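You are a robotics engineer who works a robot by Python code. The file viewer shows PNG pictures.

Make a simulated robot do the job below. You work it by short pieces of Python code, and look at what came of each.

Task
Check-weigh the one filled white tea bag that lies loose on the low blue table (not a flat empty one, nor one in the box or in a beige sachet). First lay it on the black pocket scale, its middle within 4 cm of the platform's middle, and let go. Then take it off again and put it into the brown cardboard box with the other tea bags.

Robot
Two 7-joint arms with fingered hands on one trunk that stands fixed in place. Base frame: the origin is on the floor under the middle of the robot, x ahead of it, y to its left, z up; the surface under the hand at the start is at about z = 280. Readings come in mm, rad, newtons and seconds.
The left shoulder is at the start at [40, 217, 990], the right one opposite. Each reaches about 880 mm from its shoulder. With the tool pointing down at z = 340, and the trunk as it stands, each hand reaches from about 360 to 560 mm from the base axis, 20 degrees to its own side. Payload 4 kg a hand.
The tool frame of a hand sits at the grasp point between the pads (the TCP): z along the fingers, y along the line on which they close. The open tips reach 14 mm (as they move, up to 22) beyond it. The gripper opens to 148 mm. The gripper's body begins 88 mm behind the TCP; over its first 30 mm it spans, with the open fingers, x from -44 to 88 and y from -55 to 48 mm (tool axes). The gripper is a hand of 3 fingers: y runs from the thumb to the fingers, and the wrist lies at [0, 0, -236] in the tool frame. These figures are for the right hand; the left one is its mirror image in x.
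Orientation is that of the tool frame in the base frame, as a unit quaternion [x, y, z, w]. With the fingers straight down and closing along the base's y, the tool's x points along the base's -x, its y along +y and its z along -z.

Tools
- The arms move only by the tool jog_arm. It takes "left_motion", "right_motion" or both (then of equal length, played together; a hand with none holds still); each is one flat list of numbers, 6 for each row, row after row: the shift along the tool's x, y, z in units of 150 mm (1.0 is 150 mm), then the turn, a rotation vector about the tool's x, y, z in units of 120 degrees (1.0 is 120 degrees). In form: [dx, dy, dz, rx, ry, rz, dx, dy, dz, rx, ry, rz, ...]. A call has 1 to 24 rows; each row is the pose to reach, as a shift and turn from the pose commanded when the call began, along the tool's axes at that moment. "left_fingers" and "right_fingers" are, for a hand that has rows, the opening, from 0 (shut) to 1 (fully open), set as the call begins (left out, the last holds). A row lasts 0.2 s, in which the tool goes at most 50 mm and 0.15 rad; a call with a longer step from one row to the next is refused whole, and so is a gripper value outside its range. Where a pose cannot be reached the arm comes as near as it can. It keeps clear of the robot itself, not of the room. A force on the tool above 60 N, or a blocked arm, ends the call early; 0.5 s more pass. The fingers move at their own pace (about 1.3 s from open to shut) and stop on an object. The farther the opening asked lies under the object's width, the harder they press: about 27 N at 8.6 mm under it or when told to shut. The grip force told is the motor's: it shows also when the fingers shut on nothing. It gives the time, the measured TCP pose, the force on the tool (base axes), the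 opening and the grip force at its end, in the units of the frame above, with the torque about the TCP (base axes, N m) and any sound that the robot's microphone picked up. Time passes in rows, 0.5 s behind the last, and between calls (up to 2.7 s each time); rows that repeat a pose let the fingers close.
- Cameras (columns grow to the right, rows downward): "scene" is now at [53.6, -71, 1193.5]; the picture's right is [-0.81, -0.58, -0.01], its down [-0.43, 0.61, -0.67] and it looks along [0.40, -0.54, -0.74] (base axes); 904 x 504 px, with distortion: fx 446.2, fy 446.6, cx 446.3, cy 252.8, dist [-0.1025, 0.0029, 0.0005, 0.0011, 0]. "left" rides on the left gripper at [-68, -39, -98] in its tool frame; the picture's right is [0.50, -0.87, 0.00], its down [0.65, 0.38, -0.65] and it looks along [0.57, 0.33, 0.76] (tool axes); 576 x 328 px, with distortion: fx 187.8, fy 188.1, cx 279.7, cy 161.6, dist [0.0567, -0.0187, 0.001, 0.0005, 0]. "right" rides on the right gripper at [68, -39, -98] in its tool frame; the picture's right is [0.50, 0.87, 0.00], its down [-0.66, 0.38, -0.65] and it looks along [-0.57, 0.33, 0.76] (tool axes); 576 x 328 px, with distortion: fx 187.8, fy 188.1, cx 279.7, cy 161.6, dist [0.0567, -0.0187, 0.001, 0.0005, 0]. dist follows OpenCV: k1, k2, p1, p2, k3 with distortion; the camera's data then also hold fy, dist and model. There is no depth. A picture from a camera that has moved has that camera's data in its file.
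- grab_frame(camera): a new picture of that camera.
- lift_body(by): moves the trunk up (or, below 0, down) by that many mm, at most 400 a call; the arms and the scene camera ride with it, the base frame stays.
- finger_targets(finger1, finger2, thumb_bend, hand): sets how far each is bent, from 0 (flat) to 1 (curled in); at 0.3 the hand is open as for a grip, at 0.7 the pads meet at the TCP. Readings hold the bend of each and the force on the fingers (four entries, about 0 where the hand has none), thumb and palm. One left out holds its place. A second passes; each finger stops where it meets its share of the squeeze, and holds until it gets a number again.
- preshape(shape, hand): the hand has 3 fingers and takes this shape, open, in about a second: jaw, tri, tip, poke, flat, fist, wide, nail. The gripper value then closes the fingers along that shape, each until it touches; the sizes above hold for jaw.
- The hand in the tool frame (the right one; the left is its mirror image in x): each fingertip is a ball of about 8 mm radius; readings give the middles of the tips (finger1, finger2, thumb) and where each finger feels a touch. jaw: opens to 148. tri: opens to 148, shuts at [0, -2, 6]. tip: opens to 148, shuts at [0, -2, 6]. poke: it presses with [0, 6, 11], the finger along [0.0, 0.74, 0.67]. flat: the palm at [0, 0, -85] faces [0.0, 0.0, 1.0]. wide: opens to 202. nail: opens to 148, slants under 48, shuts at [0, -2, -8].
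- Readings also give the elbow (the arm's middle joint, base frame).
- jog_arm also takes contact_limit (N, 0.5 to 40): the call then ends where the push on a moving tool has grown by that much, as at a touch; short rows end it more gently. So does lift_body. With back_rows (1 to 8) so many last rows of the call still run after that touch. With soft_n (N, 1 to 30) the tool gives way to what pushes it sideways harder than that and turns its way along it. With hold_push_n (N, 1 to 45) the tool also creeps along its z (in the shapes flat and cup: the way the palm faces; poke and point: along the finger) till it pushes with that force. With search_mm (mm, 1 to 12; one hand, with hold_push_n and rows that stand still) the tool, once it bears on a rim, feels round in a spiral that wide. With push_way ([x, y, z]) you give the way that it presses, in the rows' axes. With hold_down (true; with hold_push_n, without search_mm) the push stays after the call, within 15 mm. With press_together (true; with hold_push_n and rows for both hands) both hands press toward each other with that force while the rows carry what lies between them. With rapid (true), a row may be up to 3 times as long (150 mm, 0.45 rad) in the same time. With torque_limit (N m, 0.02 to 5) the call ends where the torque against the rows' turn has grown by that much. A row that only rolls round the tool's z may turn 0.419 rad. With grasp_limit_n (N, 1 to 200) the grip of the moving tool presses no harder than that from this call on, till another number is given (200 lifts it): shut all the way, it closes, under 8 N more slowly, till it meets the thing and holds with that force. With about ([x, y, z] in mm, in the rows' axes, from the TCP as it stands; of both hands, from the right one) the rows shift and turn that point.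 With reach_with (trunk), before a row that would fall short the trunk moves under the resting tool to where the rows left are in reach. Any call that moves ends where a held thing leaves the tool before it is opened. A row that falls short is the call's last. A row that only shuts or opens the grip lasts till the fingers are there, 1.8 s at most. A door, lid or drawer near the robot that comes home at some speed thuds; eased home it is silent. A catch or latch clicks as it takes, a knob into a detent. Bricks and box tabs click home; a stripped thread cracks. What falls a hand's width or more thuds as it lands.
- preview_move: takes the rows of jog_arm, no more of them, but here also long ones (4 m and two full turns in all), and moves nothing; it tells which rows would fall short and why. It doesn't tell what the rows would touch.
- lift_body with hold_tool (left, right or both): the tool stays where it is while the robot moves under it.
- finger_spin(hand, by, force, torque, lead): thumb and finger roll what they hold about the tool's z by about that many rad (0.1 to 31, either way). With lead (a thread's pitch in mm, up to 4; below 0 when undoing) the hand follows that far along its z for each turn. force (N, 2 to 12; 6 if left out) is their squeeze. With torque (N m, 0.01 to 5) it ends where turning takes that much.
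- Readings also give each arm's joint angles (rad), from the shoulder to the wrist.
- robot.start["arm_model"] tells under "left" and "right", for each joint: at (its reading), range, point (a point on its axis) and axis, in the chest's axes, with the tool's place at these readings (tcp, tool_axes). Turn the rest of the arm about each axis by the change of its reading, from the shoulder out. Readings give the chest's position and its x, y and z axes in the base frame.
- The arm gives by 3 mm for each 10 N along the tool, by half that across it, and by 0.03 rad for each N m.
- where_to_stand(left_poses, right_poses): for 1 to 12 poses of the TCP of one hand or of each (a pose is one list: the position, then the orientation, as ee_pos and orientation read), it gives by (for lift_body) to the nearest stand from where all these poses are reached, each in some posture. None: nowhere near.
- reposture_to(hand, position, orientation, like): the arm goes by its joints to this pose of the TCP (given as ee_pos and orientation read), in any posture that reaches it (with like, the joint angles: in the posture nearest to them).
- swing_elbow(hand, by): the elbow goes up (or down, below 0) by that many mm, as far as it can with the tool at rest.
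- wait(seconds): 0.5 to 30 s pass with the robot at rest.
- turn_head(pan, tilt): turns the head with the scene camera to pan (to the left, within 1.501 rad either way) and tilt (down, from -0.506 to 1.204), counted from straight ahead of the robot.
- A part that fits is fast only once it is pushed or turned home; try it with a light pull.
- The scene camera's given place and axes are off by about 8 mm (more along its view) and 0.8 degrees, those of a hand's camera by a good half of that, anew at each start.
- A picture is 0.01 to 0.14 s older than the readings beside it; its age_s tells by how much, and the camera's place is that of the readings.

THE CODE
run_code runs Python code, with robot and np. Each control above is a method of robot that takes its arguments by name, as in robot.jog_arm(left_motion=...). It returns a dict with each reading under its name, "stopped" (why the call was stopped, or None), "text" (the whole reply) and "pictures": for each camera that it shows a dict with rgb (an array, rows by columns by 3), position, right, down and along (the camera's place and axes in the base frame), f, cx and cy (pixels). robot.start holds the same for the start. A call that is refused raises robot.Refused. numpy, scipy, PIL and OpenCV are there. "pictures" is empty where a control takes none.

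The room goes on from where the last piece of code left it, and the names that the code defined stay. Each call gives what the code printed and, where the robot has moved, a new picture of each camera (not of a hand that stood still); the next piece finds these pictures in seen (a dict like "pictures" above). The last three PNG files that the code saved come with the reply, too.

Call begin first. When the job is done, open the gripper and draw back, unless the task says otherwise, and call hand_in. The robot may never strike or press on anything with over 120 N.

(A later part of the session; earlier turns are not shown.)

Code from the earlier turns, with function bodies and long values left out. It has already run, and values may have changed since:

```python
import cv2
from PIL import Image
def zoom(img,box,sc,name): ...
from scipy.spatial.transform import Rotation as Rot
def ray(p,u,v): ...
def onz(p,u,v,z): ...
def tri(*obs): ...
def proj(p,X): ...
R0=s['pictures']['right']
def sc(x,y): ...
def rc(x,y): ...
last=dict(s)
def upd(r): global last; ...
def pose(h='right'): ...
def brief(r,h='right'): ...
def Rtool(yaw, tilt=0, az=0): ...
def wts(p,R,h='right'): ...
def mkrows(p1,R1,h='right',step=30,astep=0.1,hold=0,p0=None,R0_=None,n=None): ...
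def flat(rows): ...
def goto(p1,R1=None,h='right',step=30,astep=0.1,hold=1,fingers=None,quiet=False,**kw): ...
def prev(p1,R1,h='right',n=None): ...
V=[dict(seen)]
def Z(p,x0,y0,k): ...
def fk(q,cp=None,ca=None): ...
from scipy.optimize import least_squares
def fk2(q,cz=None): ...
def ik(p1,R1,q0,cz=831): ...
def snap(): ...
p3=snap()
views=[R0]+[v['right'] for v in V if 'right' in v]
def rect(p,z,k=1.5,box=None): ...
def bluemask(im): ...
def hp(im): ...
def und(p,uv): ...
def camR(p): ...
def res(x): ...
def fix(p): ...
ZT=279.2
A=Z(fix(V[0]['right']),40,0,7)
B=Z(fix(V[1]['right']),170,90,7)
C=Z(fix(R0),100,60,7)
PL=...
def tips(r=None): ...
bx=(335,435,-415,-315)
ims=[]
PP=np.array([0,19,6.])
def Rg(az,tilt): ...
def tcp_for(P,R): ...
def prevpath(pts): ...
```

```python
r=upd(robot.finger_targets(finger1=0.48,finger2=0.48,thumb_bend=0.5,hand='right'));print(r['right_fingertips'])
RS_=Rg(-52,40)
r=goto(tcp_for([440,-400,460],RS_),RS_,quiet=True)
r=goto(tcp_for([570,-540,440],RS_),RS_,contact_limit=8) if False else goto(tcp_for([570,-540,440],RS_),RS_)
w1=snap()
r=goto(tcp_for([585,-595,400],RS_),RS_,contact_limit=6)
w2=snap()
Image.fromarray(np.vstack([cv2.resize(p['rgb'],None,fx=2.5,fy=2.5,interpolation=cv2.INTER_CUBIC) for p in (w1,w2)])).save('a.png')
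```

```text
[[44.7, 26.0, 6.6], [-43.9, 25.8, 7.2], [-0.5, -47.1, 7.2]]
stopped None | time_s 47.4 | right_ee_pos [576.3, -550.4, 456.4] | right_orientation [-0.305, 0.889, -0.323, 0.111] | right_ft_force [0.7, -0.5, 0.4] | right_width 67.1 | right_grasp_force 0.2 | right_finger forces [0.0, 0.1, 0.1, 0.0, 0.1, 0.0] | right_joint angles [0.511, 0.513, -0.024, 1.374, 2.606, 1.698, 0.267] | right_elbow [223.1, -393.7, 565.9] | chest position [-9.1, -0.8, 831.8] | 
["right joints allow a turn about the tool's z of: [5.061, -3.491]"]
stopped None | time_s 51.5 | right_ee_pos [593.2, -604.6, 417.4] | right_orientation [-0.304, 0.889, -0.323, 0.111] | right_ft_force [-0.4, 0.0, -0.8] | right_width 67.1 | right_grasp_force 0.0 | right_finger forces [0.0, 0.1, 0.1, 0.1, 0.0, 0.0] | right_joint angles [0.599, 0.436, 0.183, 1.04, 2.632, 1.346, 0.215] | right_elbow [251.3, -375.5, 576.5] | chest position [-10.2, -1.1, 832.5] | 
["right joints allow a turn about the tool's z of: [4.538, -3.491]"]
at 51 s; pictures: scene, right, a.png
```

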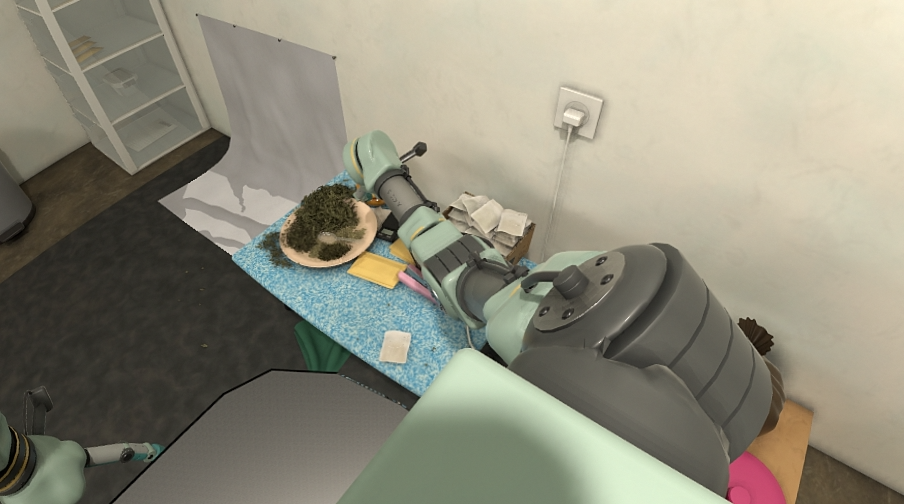

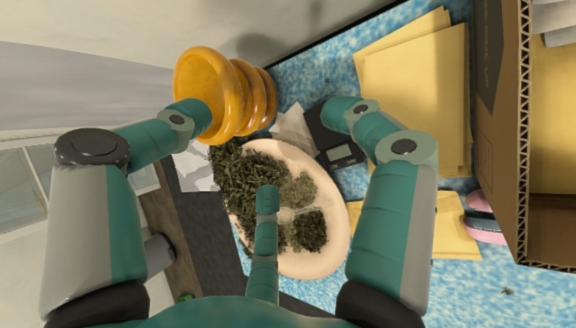

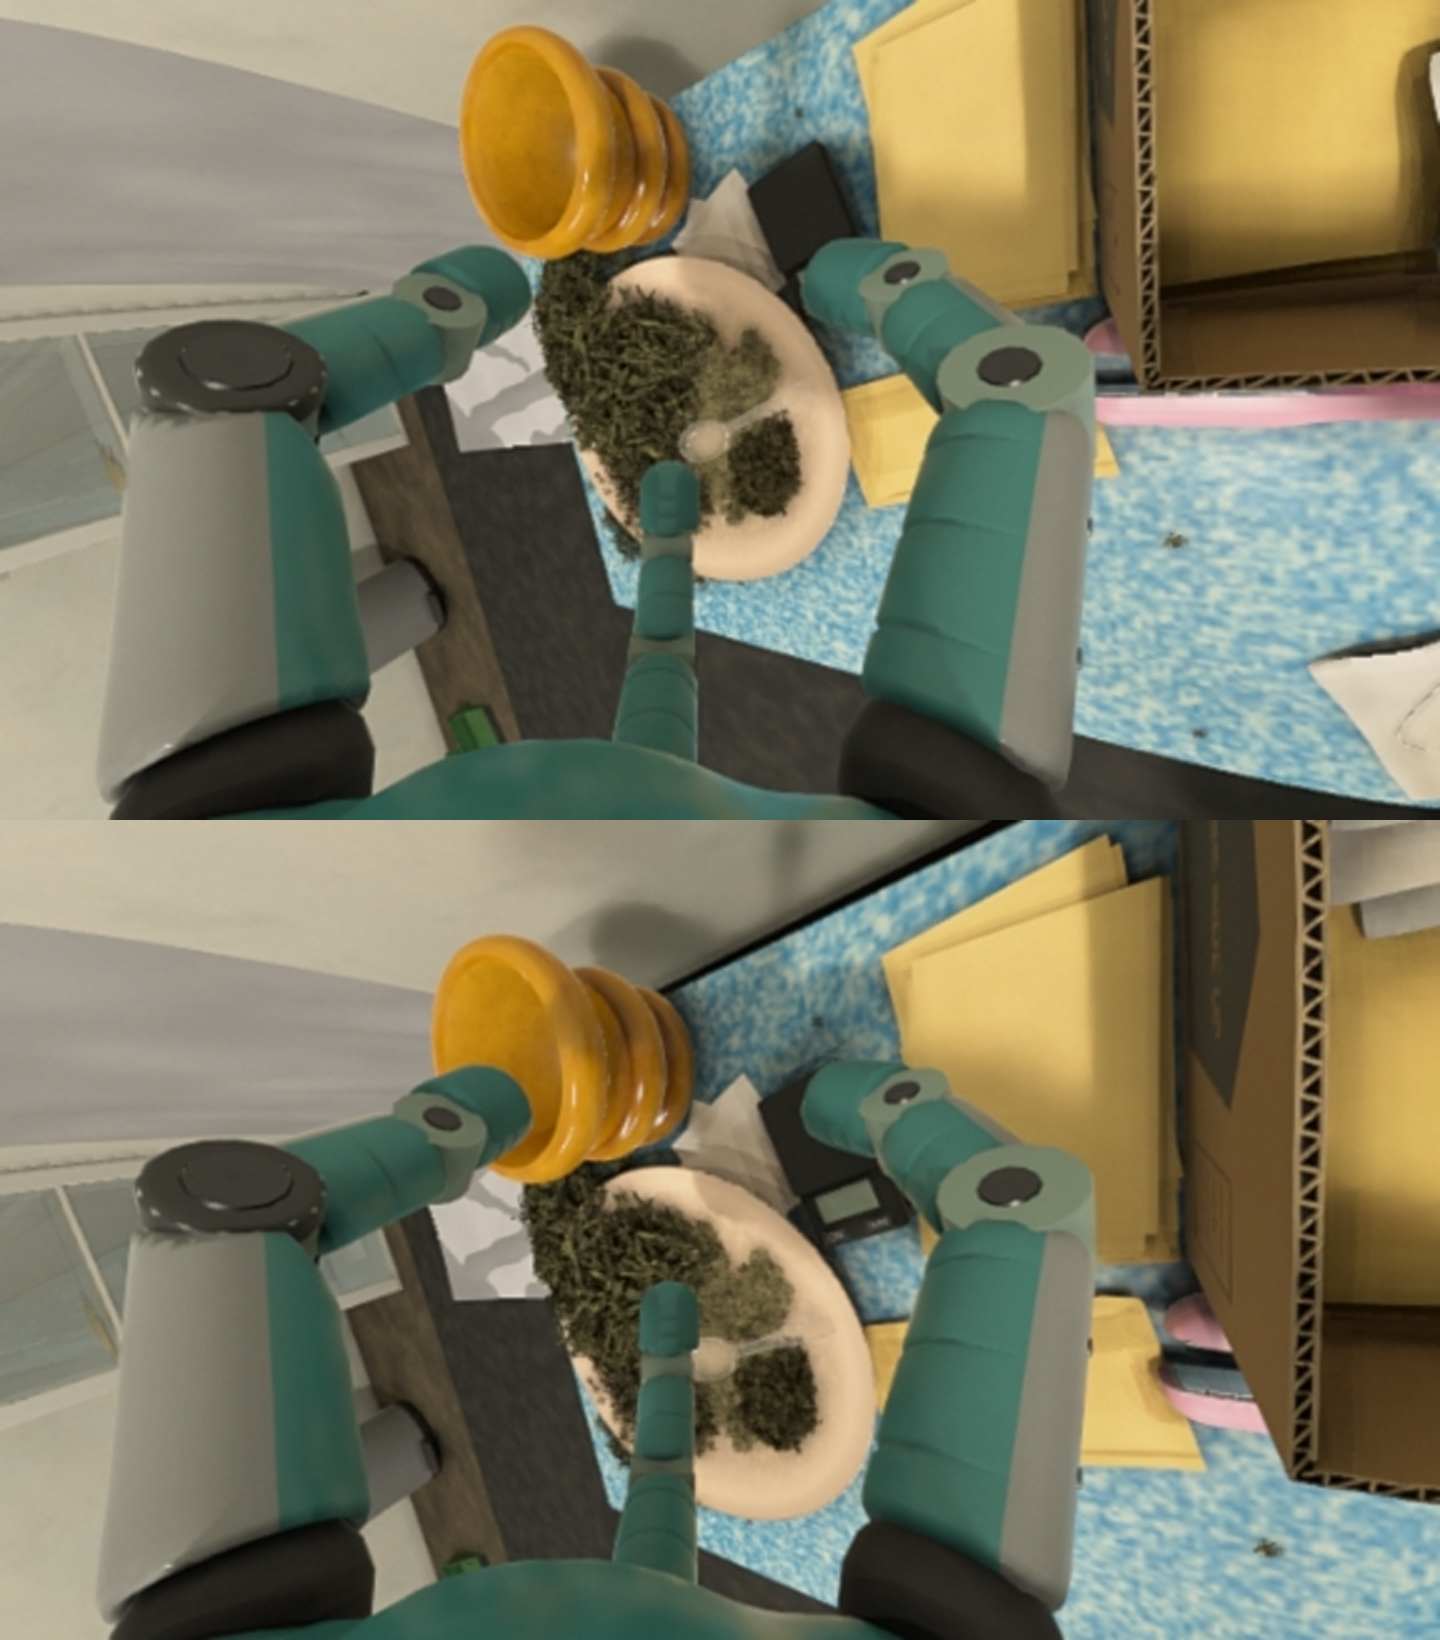

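```python
W1=Z(fix(w1),0,0,2.5);W2_=Z(fix(w2),0,0,2.5);W2=lambda x,y:W2_(x,y-820)
def fitc(obs,x0):
    def f(x): return [np.linalg.norm(onz(*o,x[2])[:2]-x[:2])-x[3] for o in obs]
    r=least_squares(f,x0);return r.x.round(1),np.abs(r.fun).max().round(1)
rim=[W1(670,256),W1(740,271),W1(800,320),W1(849,440),W1(820,545),W1(740,580),W1(583,460),
     W2(660,1166),W2(740,1190),W2(820,1258),W2(872,1400),W2(850,1490),W2(780,1521),W2(577,1370),
     B(722,470),B(800,300),B(1120,170),B(770,630),C(520,481),C(315,620),C(700,520),C(900,760),A(620,342),A(860,400),A(1190,790)]
print('plate',fitc(rim,[700,-500,305,110]))
cup=[W1(525,26),W1(460,125),W1(550,258),W1(612,140),W1(590,70),W1(480,205),W2(500,935),W2(432,1035),W2(540,1182),W2(607,1080),W2(570,975),B(528,850),B(822,850)]
print('cup',fitc(cup,[690,-670,370,45]))
print('box corner',tri(W1(1147,388),W2(1298,1476),B(478,122),C(643,328)))
print('box wall',onz(*W1(1140,5),368).round(),onz(*W2(1312,825),368).round(),onz(*W1(1435,382),368).round())
print('plat',tri(W1(748,187),W2(760,1103),A(275,235),B(605,528),C(288,418)),tri(W1(820,143),A(218,38),B(507,470),C(272,318)),tri(W1(788,275),W2(800,1197),A(503,303),B(685,437)))
print('display',tri(W2(846,1202),A(545,228),B(658,383),C(473,413)))
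print('table back',onz(*W2(680,988),ZT).round(),onz(*W2(990,822),ZT).round())
im=rect(fix(w2),295,5,(530,690,-690,-530))[0];im2=rect(fix(w1),295,5,(530,690,-690,-530))[0]
for i in (im,im2):
    for t in range(0,800,50): i[t,::4]=(255,0,0);i[::4,t]=(255,0,0)
Image.fromarray(np.hstack([im,im2])).save('a.png')
```

```text
plate (array([ 697.5, -494.2,  304. ,  115.2]), np.float64(3.5))
cup (array([ 696.1, -664.5,  375.2,   53.5]), np.float64(5.2))
box corner (array([ 472. , -516.3,  368.4]), [1.5, 1.0, 1.3, 1.1])
box wall [ 469. -614.  368.] [ 469. -646.  368.] [ 422. -511.  368.]
plat (array([ 618.2, -629.3,  295.1]), [0.5, 1.0, 1.0, 1.2, 1.2]) (array([ 575.9, -635. ,  298.5]), [1.4, 2.4, 0.8, 0.9]) (array([ 604.3, -579. ,  299. ]), [2.5, 2.0, 1.2, 1.3])
display (array([ 585.3, -574.7,  291.8]), [1.3, 0.3, 0.5, 1.0])
table back [ 662. -700.  279.] [ 518. -703.  279.]
at 51 s; pictures: a.png
```

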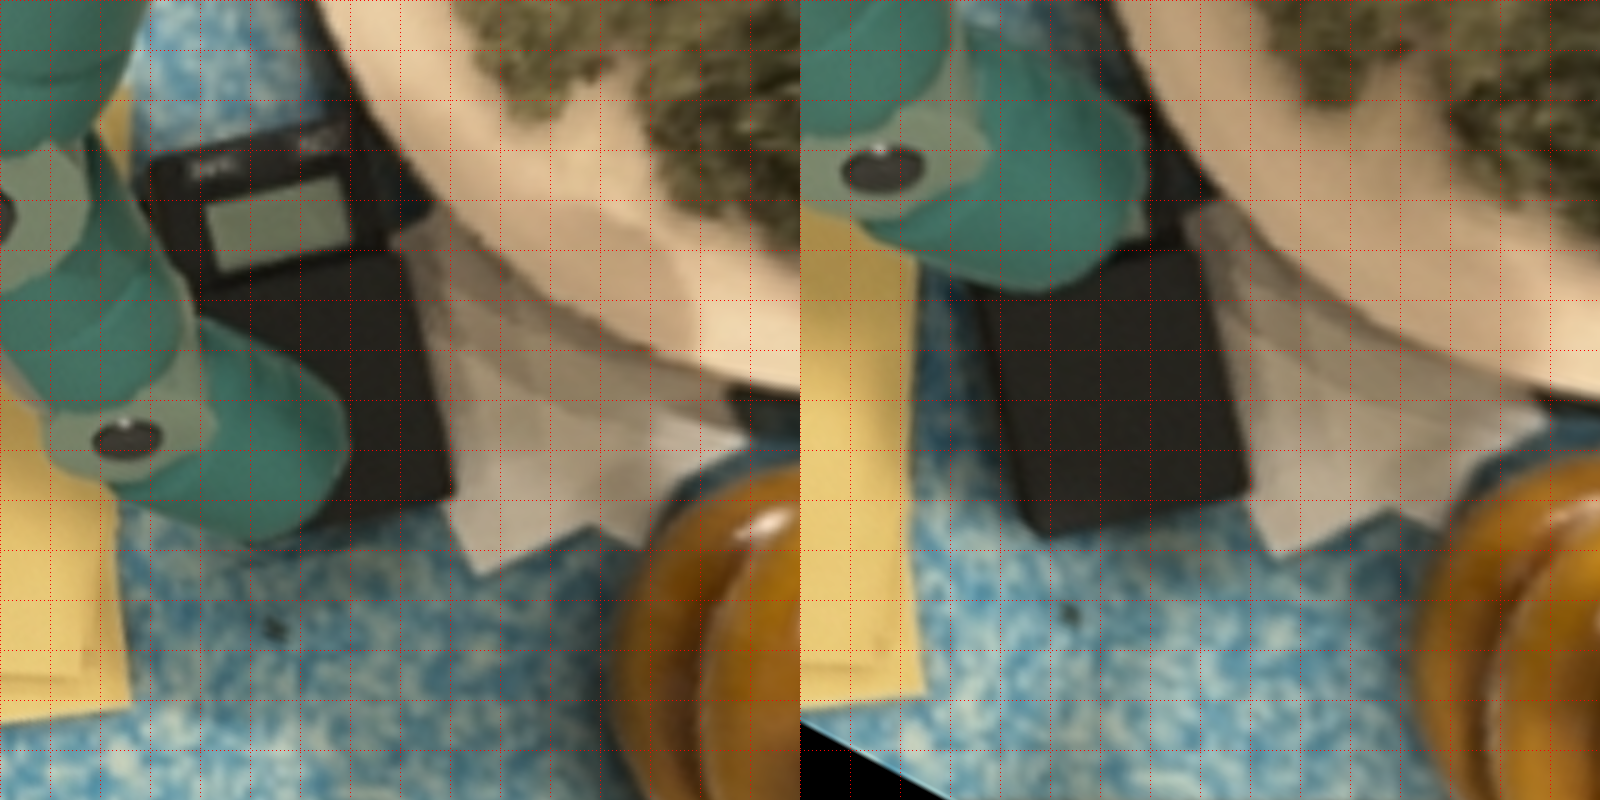

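```python
# finger joint geometry from picture w2
pc,Rc=pose();n=np.array([0.5,-0.866,0])
for nm,(x,y) in dict(dist=(902,1092),mid=(1010,1186)).items():
    o,d=ray(*W2(x,y));o=Rc.inv().apply(o-pc);d=Rc.inv().apply(d)
    for off in (8,10,12):
        X=o+d*(off-o@n)/(d@n);print(nm,off,'r',round(X@[.866,.5,0],1),'z',X[2].round(1))
r=goto(tcp_for([560,-530,450],RS_),RS_,quiet=True)
TILT=37
RB=Rg(-60,TILT);BAG=np.array([381.3,-356.3])
r=goto(tcp_for([420,-380,450],RB),RB,quiet=True)
r=goto(tcp_for([*BAG,325],RB),RB)
r=upd(robot.finger_targets(finger1=0.505,finger2=0.505,thumb_bend=0.55,hand='right'));print(r['right_fingertips'],tips().round(1))
```

```text
dist 8 r 60.9 z -16.6
dist 10 r 60.4 z -19.7
dist 12 r 59.9 z -22.8
mid 8 r 64.5 z -48.4
mid 10 r 63.9 z -50.4
mid 12 r 63.2 z -52.3
stopped None | time_s 57.0 | right_ee_pos [387.7, -366.8, 340.0] | right_orientation [-0.244, 0.916, -0.307, 0.085] | right_ft_force [0.2, 0.1, 1.1] | right_width 67.1 | right_grasp_force 0.0 | right_finger forces [0.1, 0.0, 0.1, 0.0, 0.0, 0.1] | right_joint angles [-0.04, 0.29, -0.197, 1.943, 2.124, 2.03, 0.552] | right_elbow [50.6, -313.5, 477.6] | chest position [-9.8, 1.2, 832.6] | 
["right joints allow a turn about the tool's z of: [1.222, -4.712]"]
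[[39.7, 22.7, 5.7], [-39.7, 22.6, 6.1], [0.0, -35.9, 5.6]] [[ 346.1 -374.1  321.5]
 [ 415.  -334.7  321.7]
 [ 403.6 -394.8  357.2]]
at 58 s; pictures: scene, right
```

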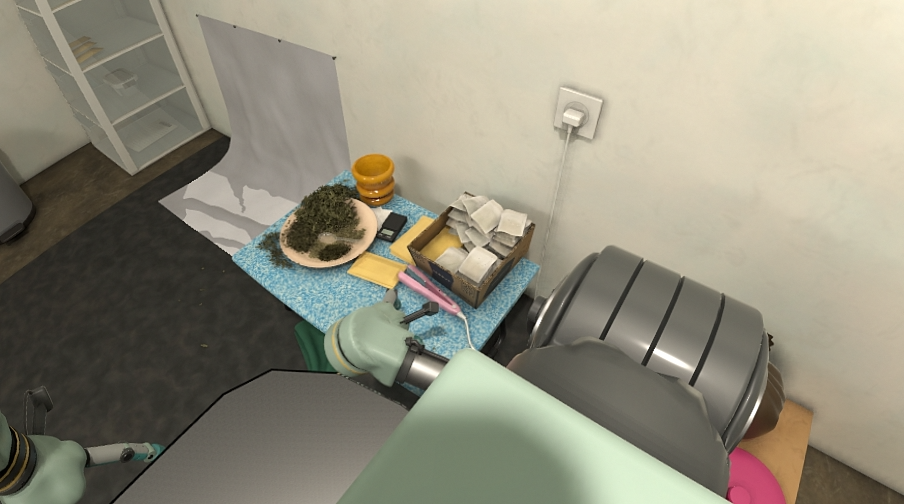

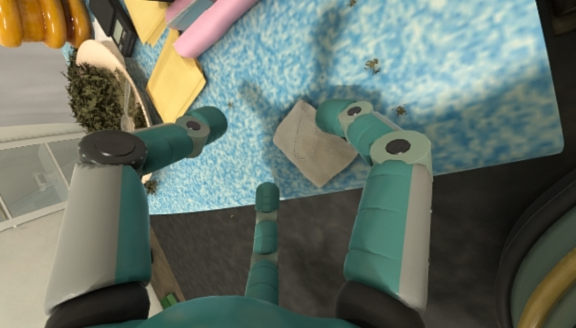

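```python
print(prev(tcp_for([*BAG,287],RB),RB))
r=goto(tcp_for([*BAG,297],RB),RB,step=8,contact_limit=3);print(tips().round(1))
def show(p,name,k=4,box=(170,60,420,260)):
    zoom(p['rgb'],box,k,name)
p=snap();show(p,'a.png',5)
```

```text
every row is in reach
right fingertips at the last pose, as now bent (base frame): [[345.0, -373.0, 285.0], [413.0, -333.0, 285.0], [402.0, -394.0, 320.0]]
stopped None | time_s 59.3 | right_ee_pos [386.1, -366.3, 314.2] | right_orientation [-0.249, 0.915, -0.309, 0.081] | right_ft_force [-0.6, 1.1, -0.3] | right_width 55.1 | right_grasp_force 0.1 | right_finger forces [0.0, 0.1, 0.1, 0.1, 0.0, 0.0] | right_joint angles [-0.056, 0.271, -0.199, 1.859, 2.166, 1.904, 0.637] | right_elbow [50.1, -310.4, 474.8] | chest position [-9.8, 1.2, 832.6] | 
["right joints allow a turn about the tool's z of: [1.047, -4.712]"]
[[ 344.4 -373.8  296.2]
 [ 413.  -334.   295.4]
 [ 402.3 -393.8  331.5]]
at 59 s; pictures: scene, right, a.png
```

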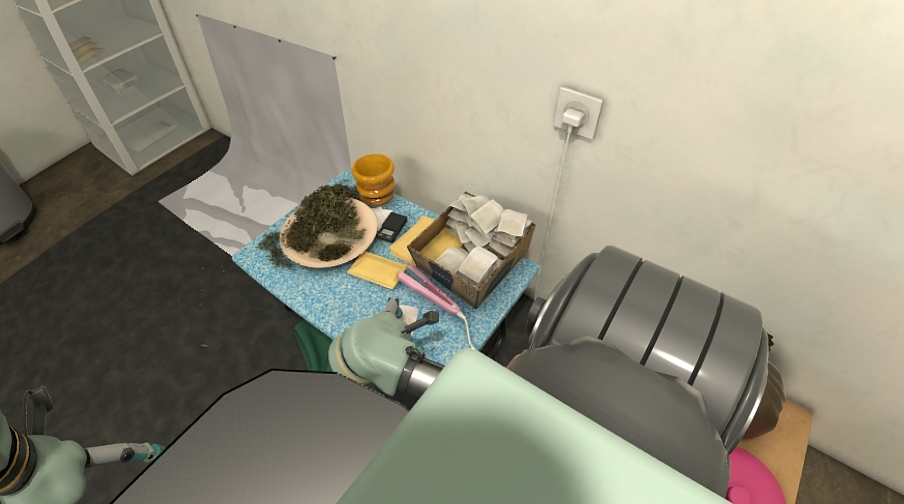

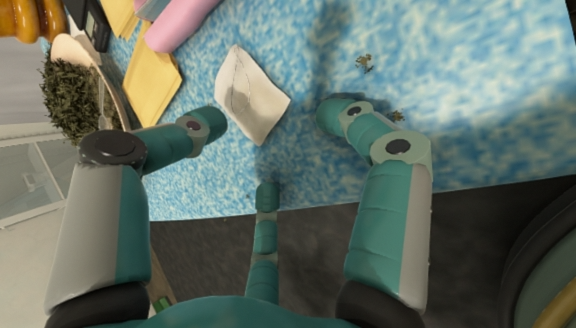

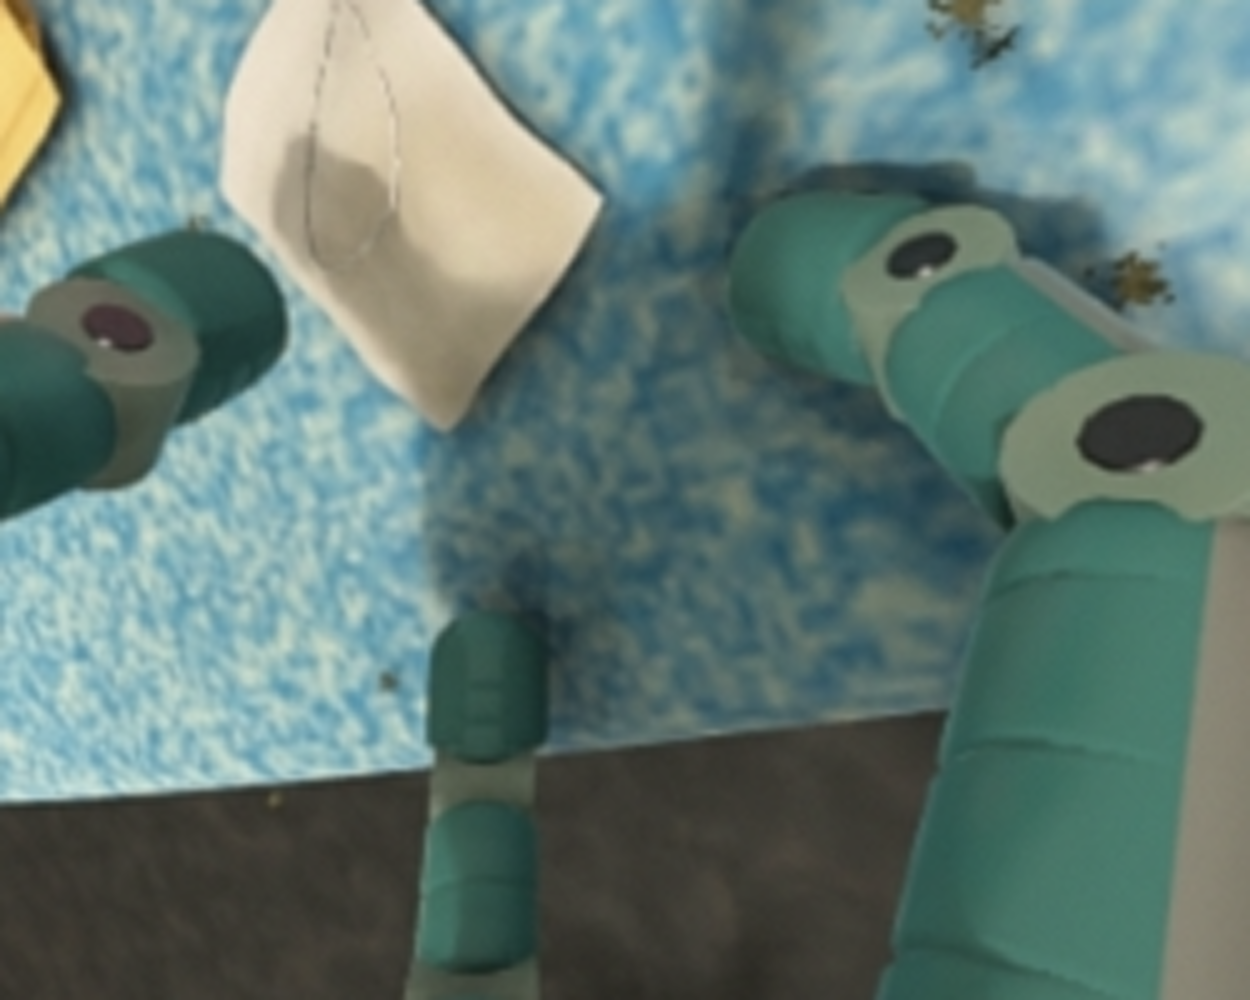

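```python
def grid(p,z,bx,k=5):
    im=rect(fix(p),z,k,bx)[0]
    for t in range(0,im.shape[0],10*k): im[t,::4]=(255,0,0)
    for t in range(0,im.shape[1],10*k): im[::4,t]=(255,0,0)
    return im
bx=(310,470,-460,-300)
Image.fromarray(np.hstack([grid(views[7],282,bx),grid(p,282,bx)])).save('a.png')
print(r['text'])
```

```text
time_s: 59.3
left_ee_pos: [420.7, 99.6, 515.8]
left_orientation: [-0.001, 1.0, 0.001, 0.001]
left_ft_force: [0.3, 0.4, -0.1]
left_moment: [-0.02, 0.01, -0.03]
left_width: 148.0
left_grasp_force: 0.0
left_shape: jaw
left_bend: [0.3, 0.3, 0.3]
left_finger forces: [0.0, 0.0, 0.1, 0.0, 0.0, 0.0]
left_fingertips: [[-70.8, 41.4, 6.7], [71.2, 40.8, 6.2], [-0.3, -82.3, 5.8]]
left_joint angles: [1.517, 0.501, -1.792, 1.958, 1.929, -1.63, -2.749]
left_elbow: [373.6, 366.7, 809.1]
right_ee_pos: [386.1, -366.3, 314.2]
right_orientation: [-0.249, 0.915, -0.309, 0.081]
right_ft_force: [-0.6, 1.1, -0.3]
right_moment: [0.01, 0.01, 0.01]
right_width: 55.1
right_grasp_force: 0.1
right_shape: fingers
right_bend: [0.5, 0.5, 0.55]
right_finger forces: [0.0, 0.1, 0.1, 0.1, 0.0, 0.0]
right_fingertips: [[39.7, 22.7, 5.7], [-39.7, 22.6, 6.1], [0.0, -35.9, 5.6]]
right_joint angles: [-0.056, 0.271, -0.199, 1.859, 2.166, 1.904, 0.637]
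right_elbow: [50.1, -310.4, 474.8]
right joints allow a turn about the tool's z of: [1.047, -4.712]
trunk travel left (down, up): [0.0, 506.0]
chest position: [-9.8, 1.2, 832.6]
chest axes: [[0.9999, 0.0, 0.0121], [0.0, 1.0, 0.0002], [-0.0121, -0.0002, 0.9999]]
head pan, tilt: [-0.951, 0.845]
at 59 s; pictures: a.png
```

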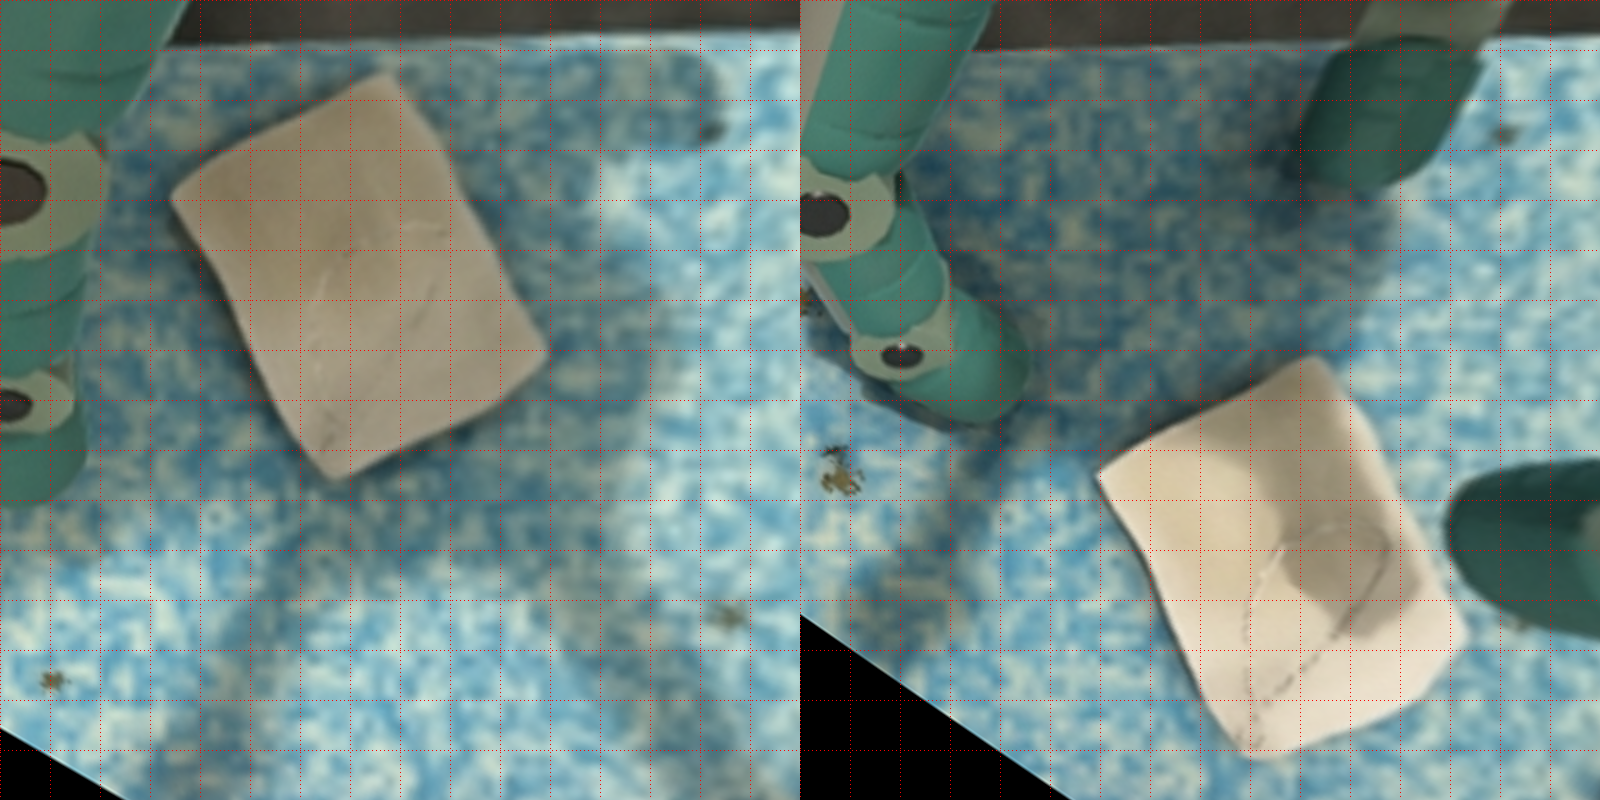

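```python
r=goto(tcp_for([*BAG,320],RB),RB,quiet=True)
BAG=np.array([406.7,-411.3])
r=goto(tcp_for([*BAG,320],RB),RB,quiet=True)
pa=snap()
r=goto(tcp_for([*BAG,298],RB),RB,step=8,contact_limit=3);print(tips().round(1))
p=snap()
bx=(330,490,-490,-330)
Image.fromarray(np.hstack([grid(pa,282,bx),grid(p,282,bx)])).save('a.png')
```

```text
stopped None | time_s 62.6 | right_ee_pos [413.2, -421.3, 313.4] | right_orientation [-0.247, 0.915, -0.308, 0.082] | right_ft_force [0.0, 0.0, 0.1] | right_width 55.1 | right_grasp_force 0.0 | right_finger forces [0.0, 0.0, 0.0, 0.0, 0.0, 0.1] | right_joint angles [0.002, 0.342, -0.115, 1.756, 2.325, 1.787, 0.637] | right_elbow [71.9, -334.6, 484.5] | chest position [-10.7, 0.2, 833.5] | 
["right joints allow a turn about the tool's z of: [1.222, -4.538]"]
[[ 371.5 -428.6  295.2]
 [ 440.3 -389.   294.8]
 [ 429.3 -448.9  330.6]]
at 63 s; pictures: scene, right, a.png
```

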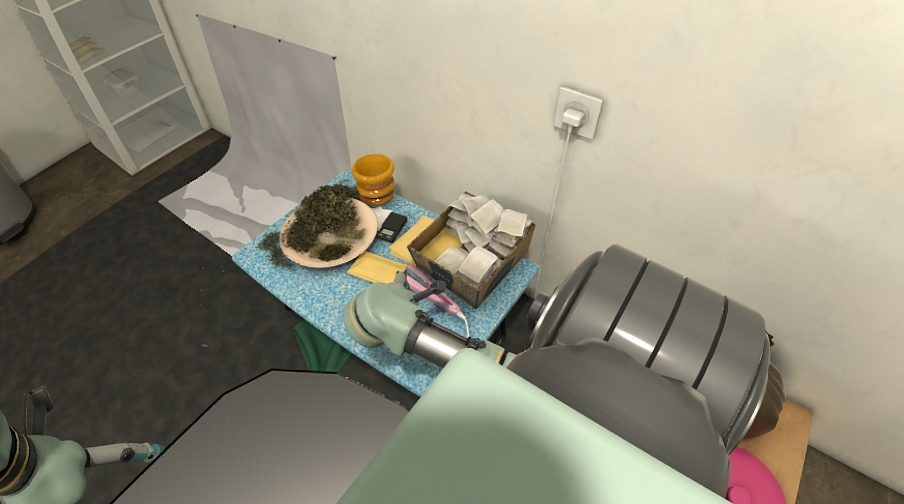

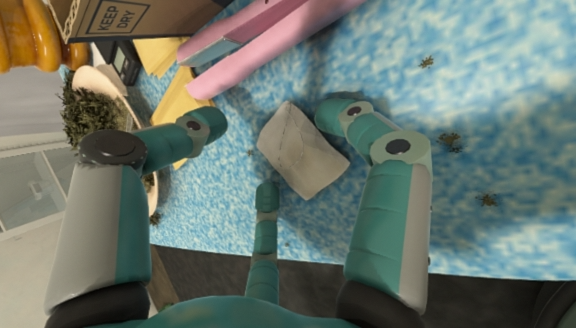

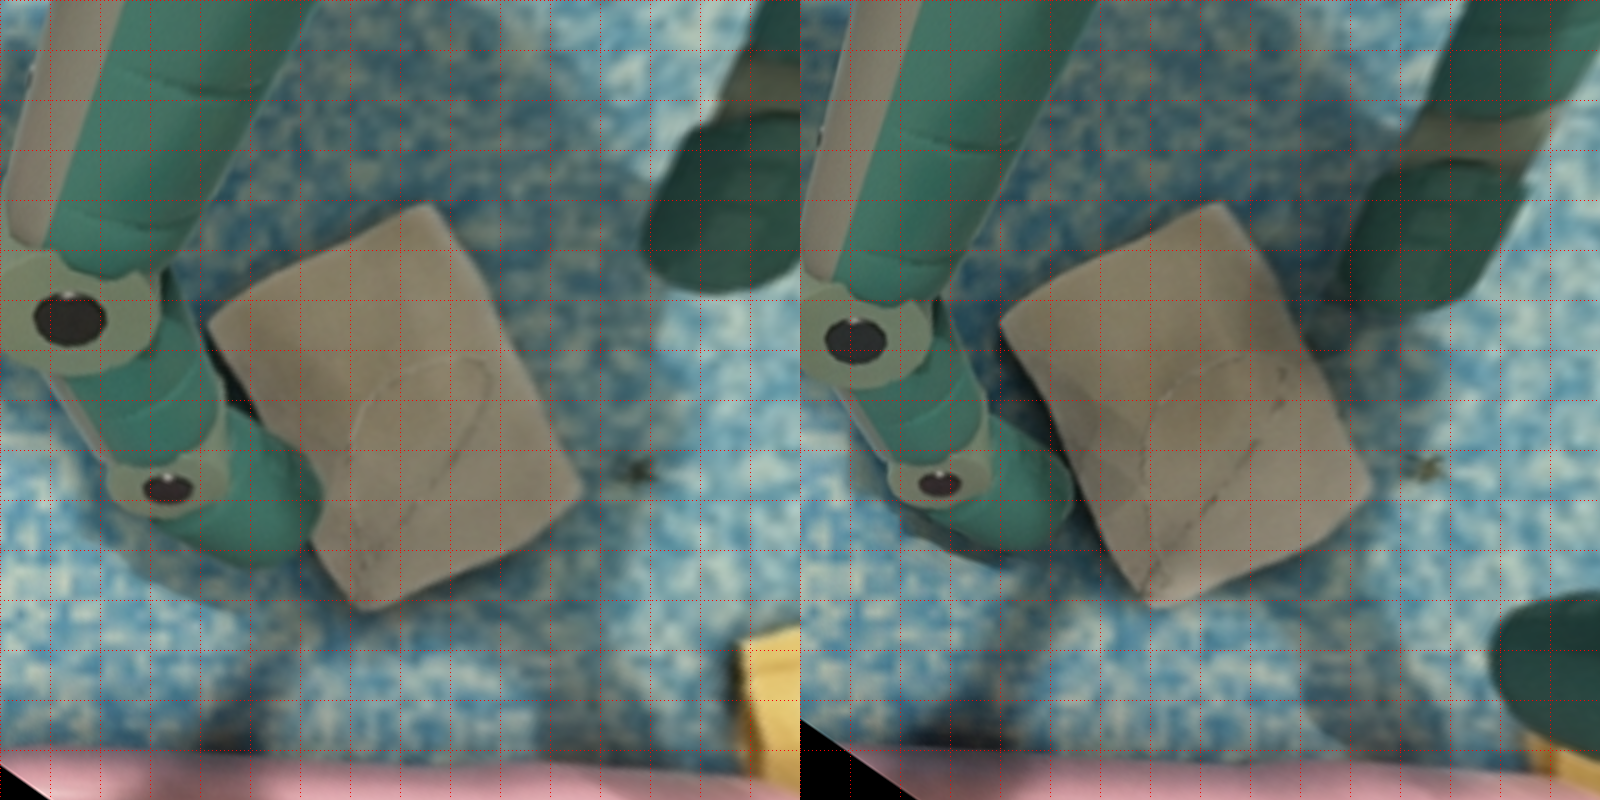

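```python
def rel(d,h='right',step=2,hold=0,**kw):
    pc,Rc=pose(h);d=np.array(d,float);n=max(1,int(np.ceil(np.linalg.norm(d)/step)));dl=Rc.inv().apply(d)/150
    rows=[list(dl*i/n)+[0,0,0] for i in range(1,n+1)];rows+=[rows[-1]]*hold
    r=upd(robot.jog_arm(**{h+'_motion':flat(rows)},**kw));brief(r,h);print('tips',tips().round(1).tolist());return r
r=rel([1,-0.3,-11],step=1,contact_limit=2,grasp_limit_n=6)
p=snap();show(p,'a.png',5)
```

```text
stopped stopped in row 9 (right hand): the force on the tool changed by as much as was asked; the commanded pose now lies on the row's line, as far along as the tool got | time_s 64.9 | right_ee_pos [411.7, -421.8, 308.7] | right_orientation [-0.247, 0.915, -0.308, 0.082] | right_ft_force [0.6, -0.3, 3.2] | right_width 54.7 | right_grasp_force 1.8 | right_finger forces [1.0, 2.0, 0.1, 0.0, 0.0, 0.0] | right_joint angles [-0.002, 0.335, -0.112, 1.737, 2.332, 1.758, 0.653] | right_elbow [69.5, -334.9, 486.6] | chest position [-10.9, 0.3, 833.5] | 
["right joints allow a turn about the tool's z of: [1.222, -4.538]", "stopped in row 9 (right hand): the force on the tool changed by as much as was asked; the commanded pose now lies on the row's line, as far along as the tool got"]
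tips [[371.4, -428.4, 290.9], [437.2, -390.2, 290.7], [427.8, -449.4, 325.9]]
at 65 s; pictures: scene, right, a.png
```

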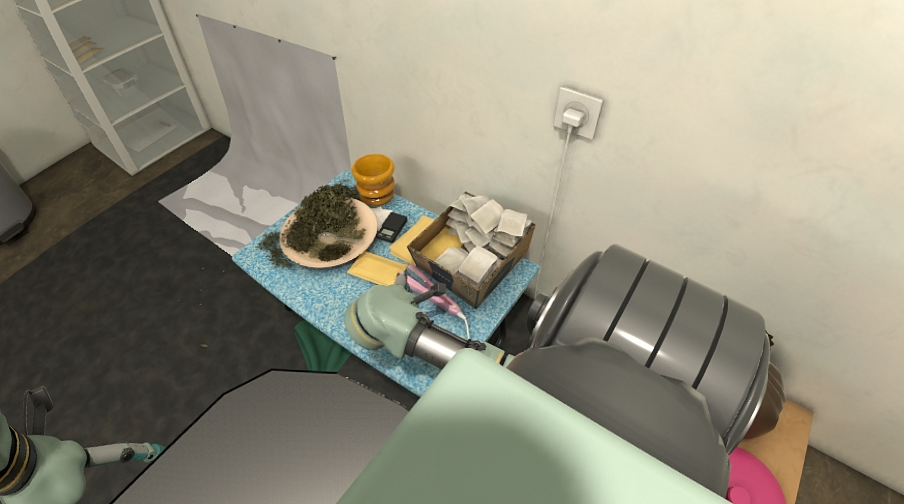

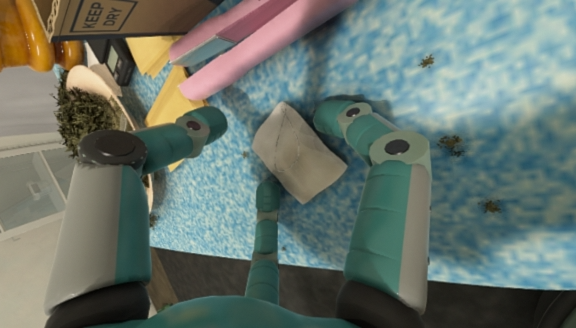

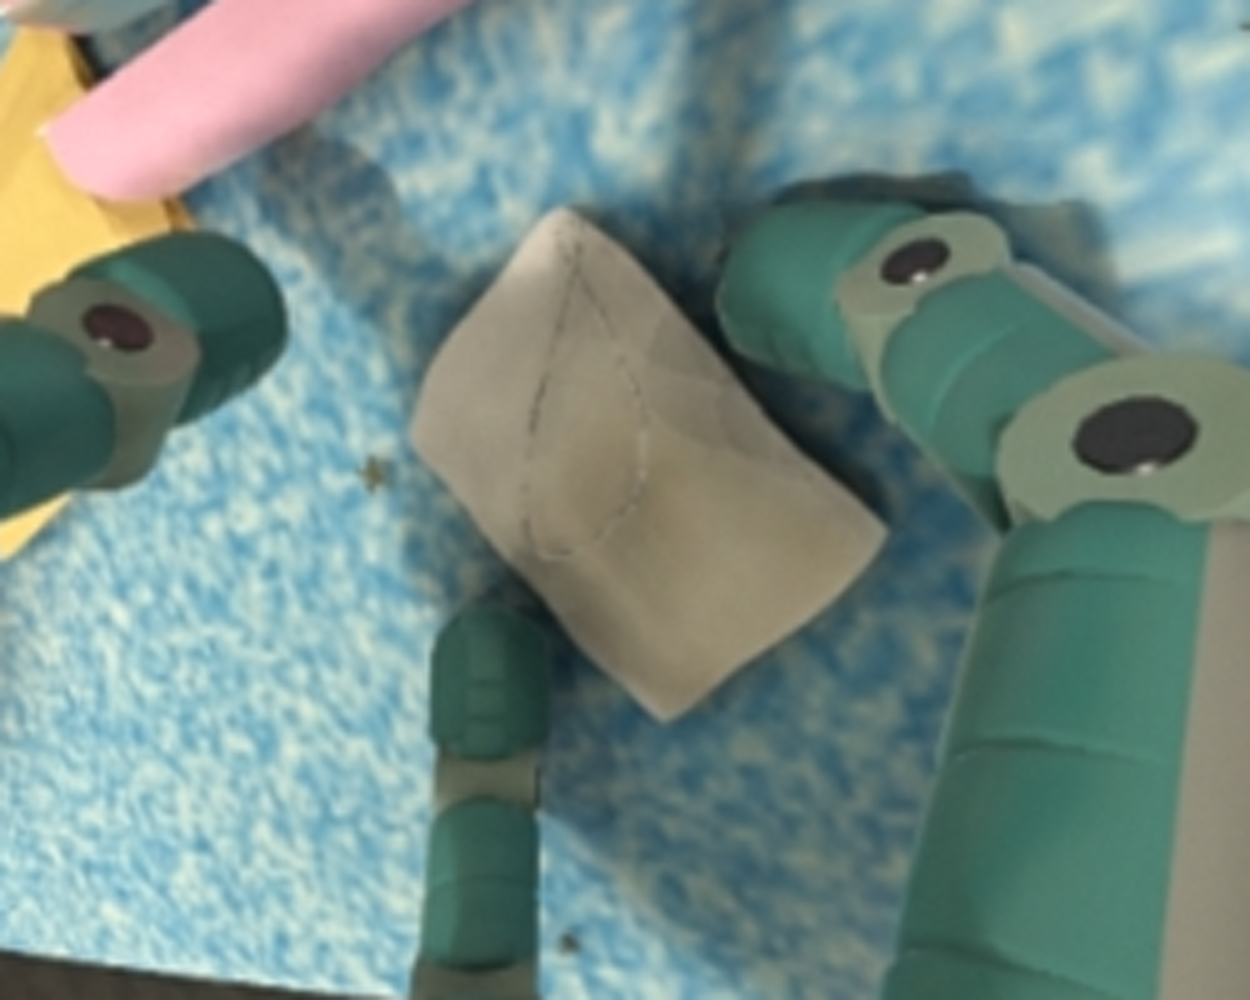

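```python
def rt(r): print('\n'.join(l for l in r['text'].split('\n') if not l.startswith('left') and not l.startswith('chest') and not l.startswith('head') and not l.startswith('trunk')))
rt(r)
r=upd(robot.finger_targets(finger1=0.535,finger2=0.535,hand='right'));rt(r);print(tips().round(1))
p=snap();show(p,'a.png',5)
```

```text
time_s: 64.9
right_ee_pos: [411.7, -421.8, 308.7]
right_orientation: [-0.247, 0.915, -0.308, 0.082]
right_ft_force: [0.6, -0.3, 3.2]
right_moment: [0.06, 0.0, -0.01]
right_width: 54.7
right_grasp_force: 1.8
right_shape: fingers
right_bend: [0.5, 0.5, 0.55]
right_finger forces: [1.0, 2.0, 0.1, 0.0, 0.0, 0.0]
right_fingertips: [[38.1, 22.4, 5.5], [-38.0, 22.4, 5.5], [0.0, -35.9, 5.6]]
right_touch: [[36.4, 26.8, 15.0], [-37.1, 27.2, 14.5], -]
right_joint angles: [-0.002, 0.335, -0.112, 1.737, 2.332, 1.758, 0.653]
right_elbow: [69.5, -334.9, 486.6]
right joints allow a turn about the tool's z of: [1.222, -4.538]
stopped in row 9 (right hand): the force on the tool changed by as much as was asked; the commanded pose now lies on the row's line, as far along as the tool got
time_s: 65.9
right_ee_pos: [413.8, -422.2, 307.8]
right_orientation: [-0.247, 0.915, -0.308, 0.082]
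right_ft_force: [0.5, -0.8, -0.1]
right_mean force: [-0.18, -0.22, 0.83]
right_moment: [0.02, 0.0, 0.02]
right_width: 49.8
right_grasp_force: 0.1
right_shape: fingers
right_bend: [0.53, 0.53, 0.55]
right_finger forces: [0.0, 0.0, 0.0, 0.0, 0.0, 0.1]
right_fingertips: [[34.0, 18.2, 5.6], [-34.3, 18.9, 5.5], [0.0, -35.9, 5.6]]
right_joint angles: [0.002, 0.335, -0.112, 1.733, 2.332, 1.756, 0.653]
right_elbow: [68.6, -334.6, 487.1]
[[ 378.8 -429.7  292.4]
 [ 437.5 -394.8  291.9]
 [ 429.9 -449.8  325. ]]
at 66 s; pictures: scene, right, a.png
```

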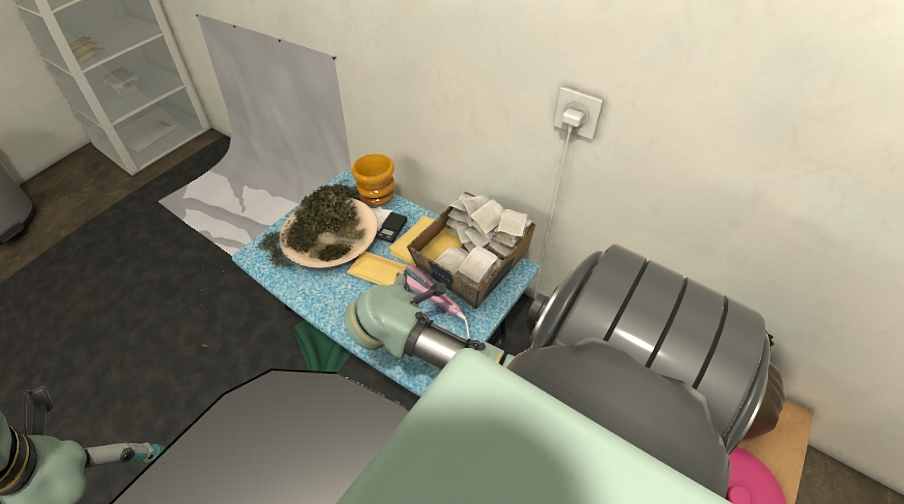

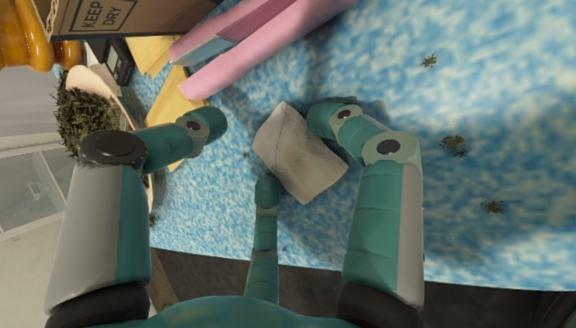

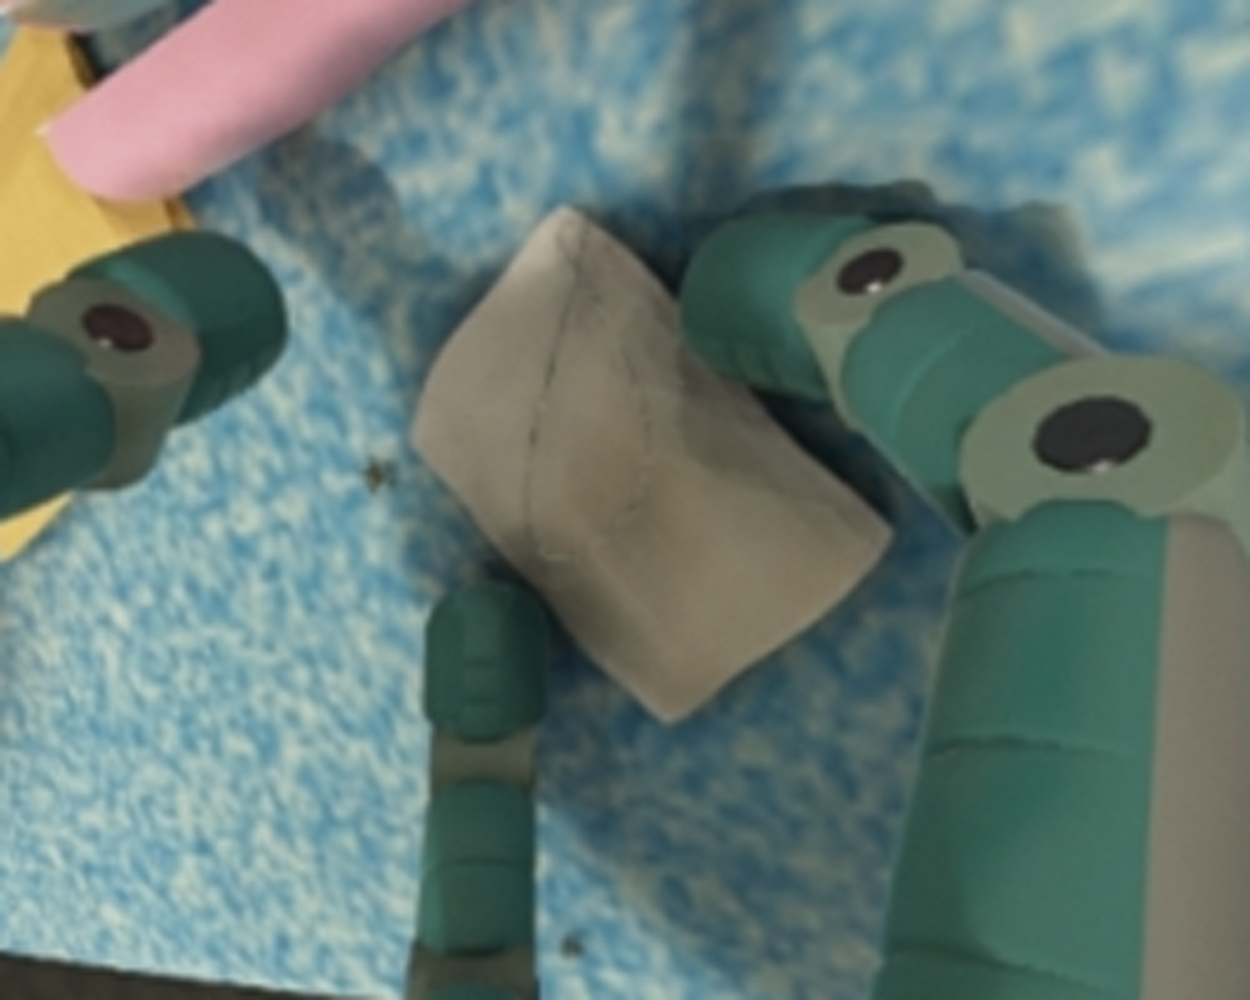

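```python
u=np.array([0.5,-0.866,0])
r=rel(-2.5*u+[0,0,-3],step=0.7,contact_limit=1.5)
r=upd(robot.finger_targets(finger1=0.57,finger2=0.57,hand='right'));rt(r);print(tips().round(1))
p=snap();show(p,'a.png',5)
```

```text
stopped stopped in row 6 (right hand): the force on the tool changed by as much as was asked; the commanded pose now lies on the row's line, as far along as the tool got | time_s 68.0 | right_ee_pos [412.4, -421.6, 305.5] | right_orientation [-0.247, 0.915, -0.308, 0.082] | right_ft_force [0.7, 0.0, 2.8] | right_width 50.4 | right_grasp_force 0.7 | right_finger forces [0.9, 1.0, 0.1, 0.1, 0.1, 0.0] | right_joint angles [0.0, 0.332, -0.112, 1.733, 2.33, 1.756, 0.653] | right_elbow [71.2, -331.6, 487.8] | chest position [-10.8, 0.4, 833.5] | 
["right joints allow a turn about the tool's z of: [1.222, -4.538]", "stopped in row 6 (right hand): the force on the tool changed by as much as was asked; the commanded pose now lies on the row's line, as far along as the tool got"]
tips [[376.6, -427.7, 288.8], [435.0, -394.4, 288.7], [428.5, -449.2, 322.7]]
time_s: 69.0
right_ee_pos: [412.4, -420.4, 306.2]
right_orientation: [-0.247, 0.915, -0.308, 0.082]
right_ft_force: [0.1, -0.1, -0.9]
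right_mean force: [0.22, -0.01, 0.56]
right_moment: [-0.01, 0.0, -0.01]
right_width: 45.2
right_grasp_force: 0.0
right_shape: fingers
right_bend: [0.56, 0.56, 0.55]
right_finger forces: [0.0, 0.1, 0.0, 0.1, 0.1, 0.0]
right_fingertips: [[29.4, 17.0, 5.7], [-28.8, 16.8, 5.7], [0.0, -35.9, 5.6]]
right_joint angles: [-0.003, 0.33, -0.112, 1.733, 2.328, 1.752, 0.656]
right_elbow: [68.0, -333.4, 482.4]
[[ 381.9 -426.5  291.4]
 [ 432.3 -397.3  291.4]
 [ 428.5 -448.   323.4]]
at 69 s; pictures: scene, right, a.png
```

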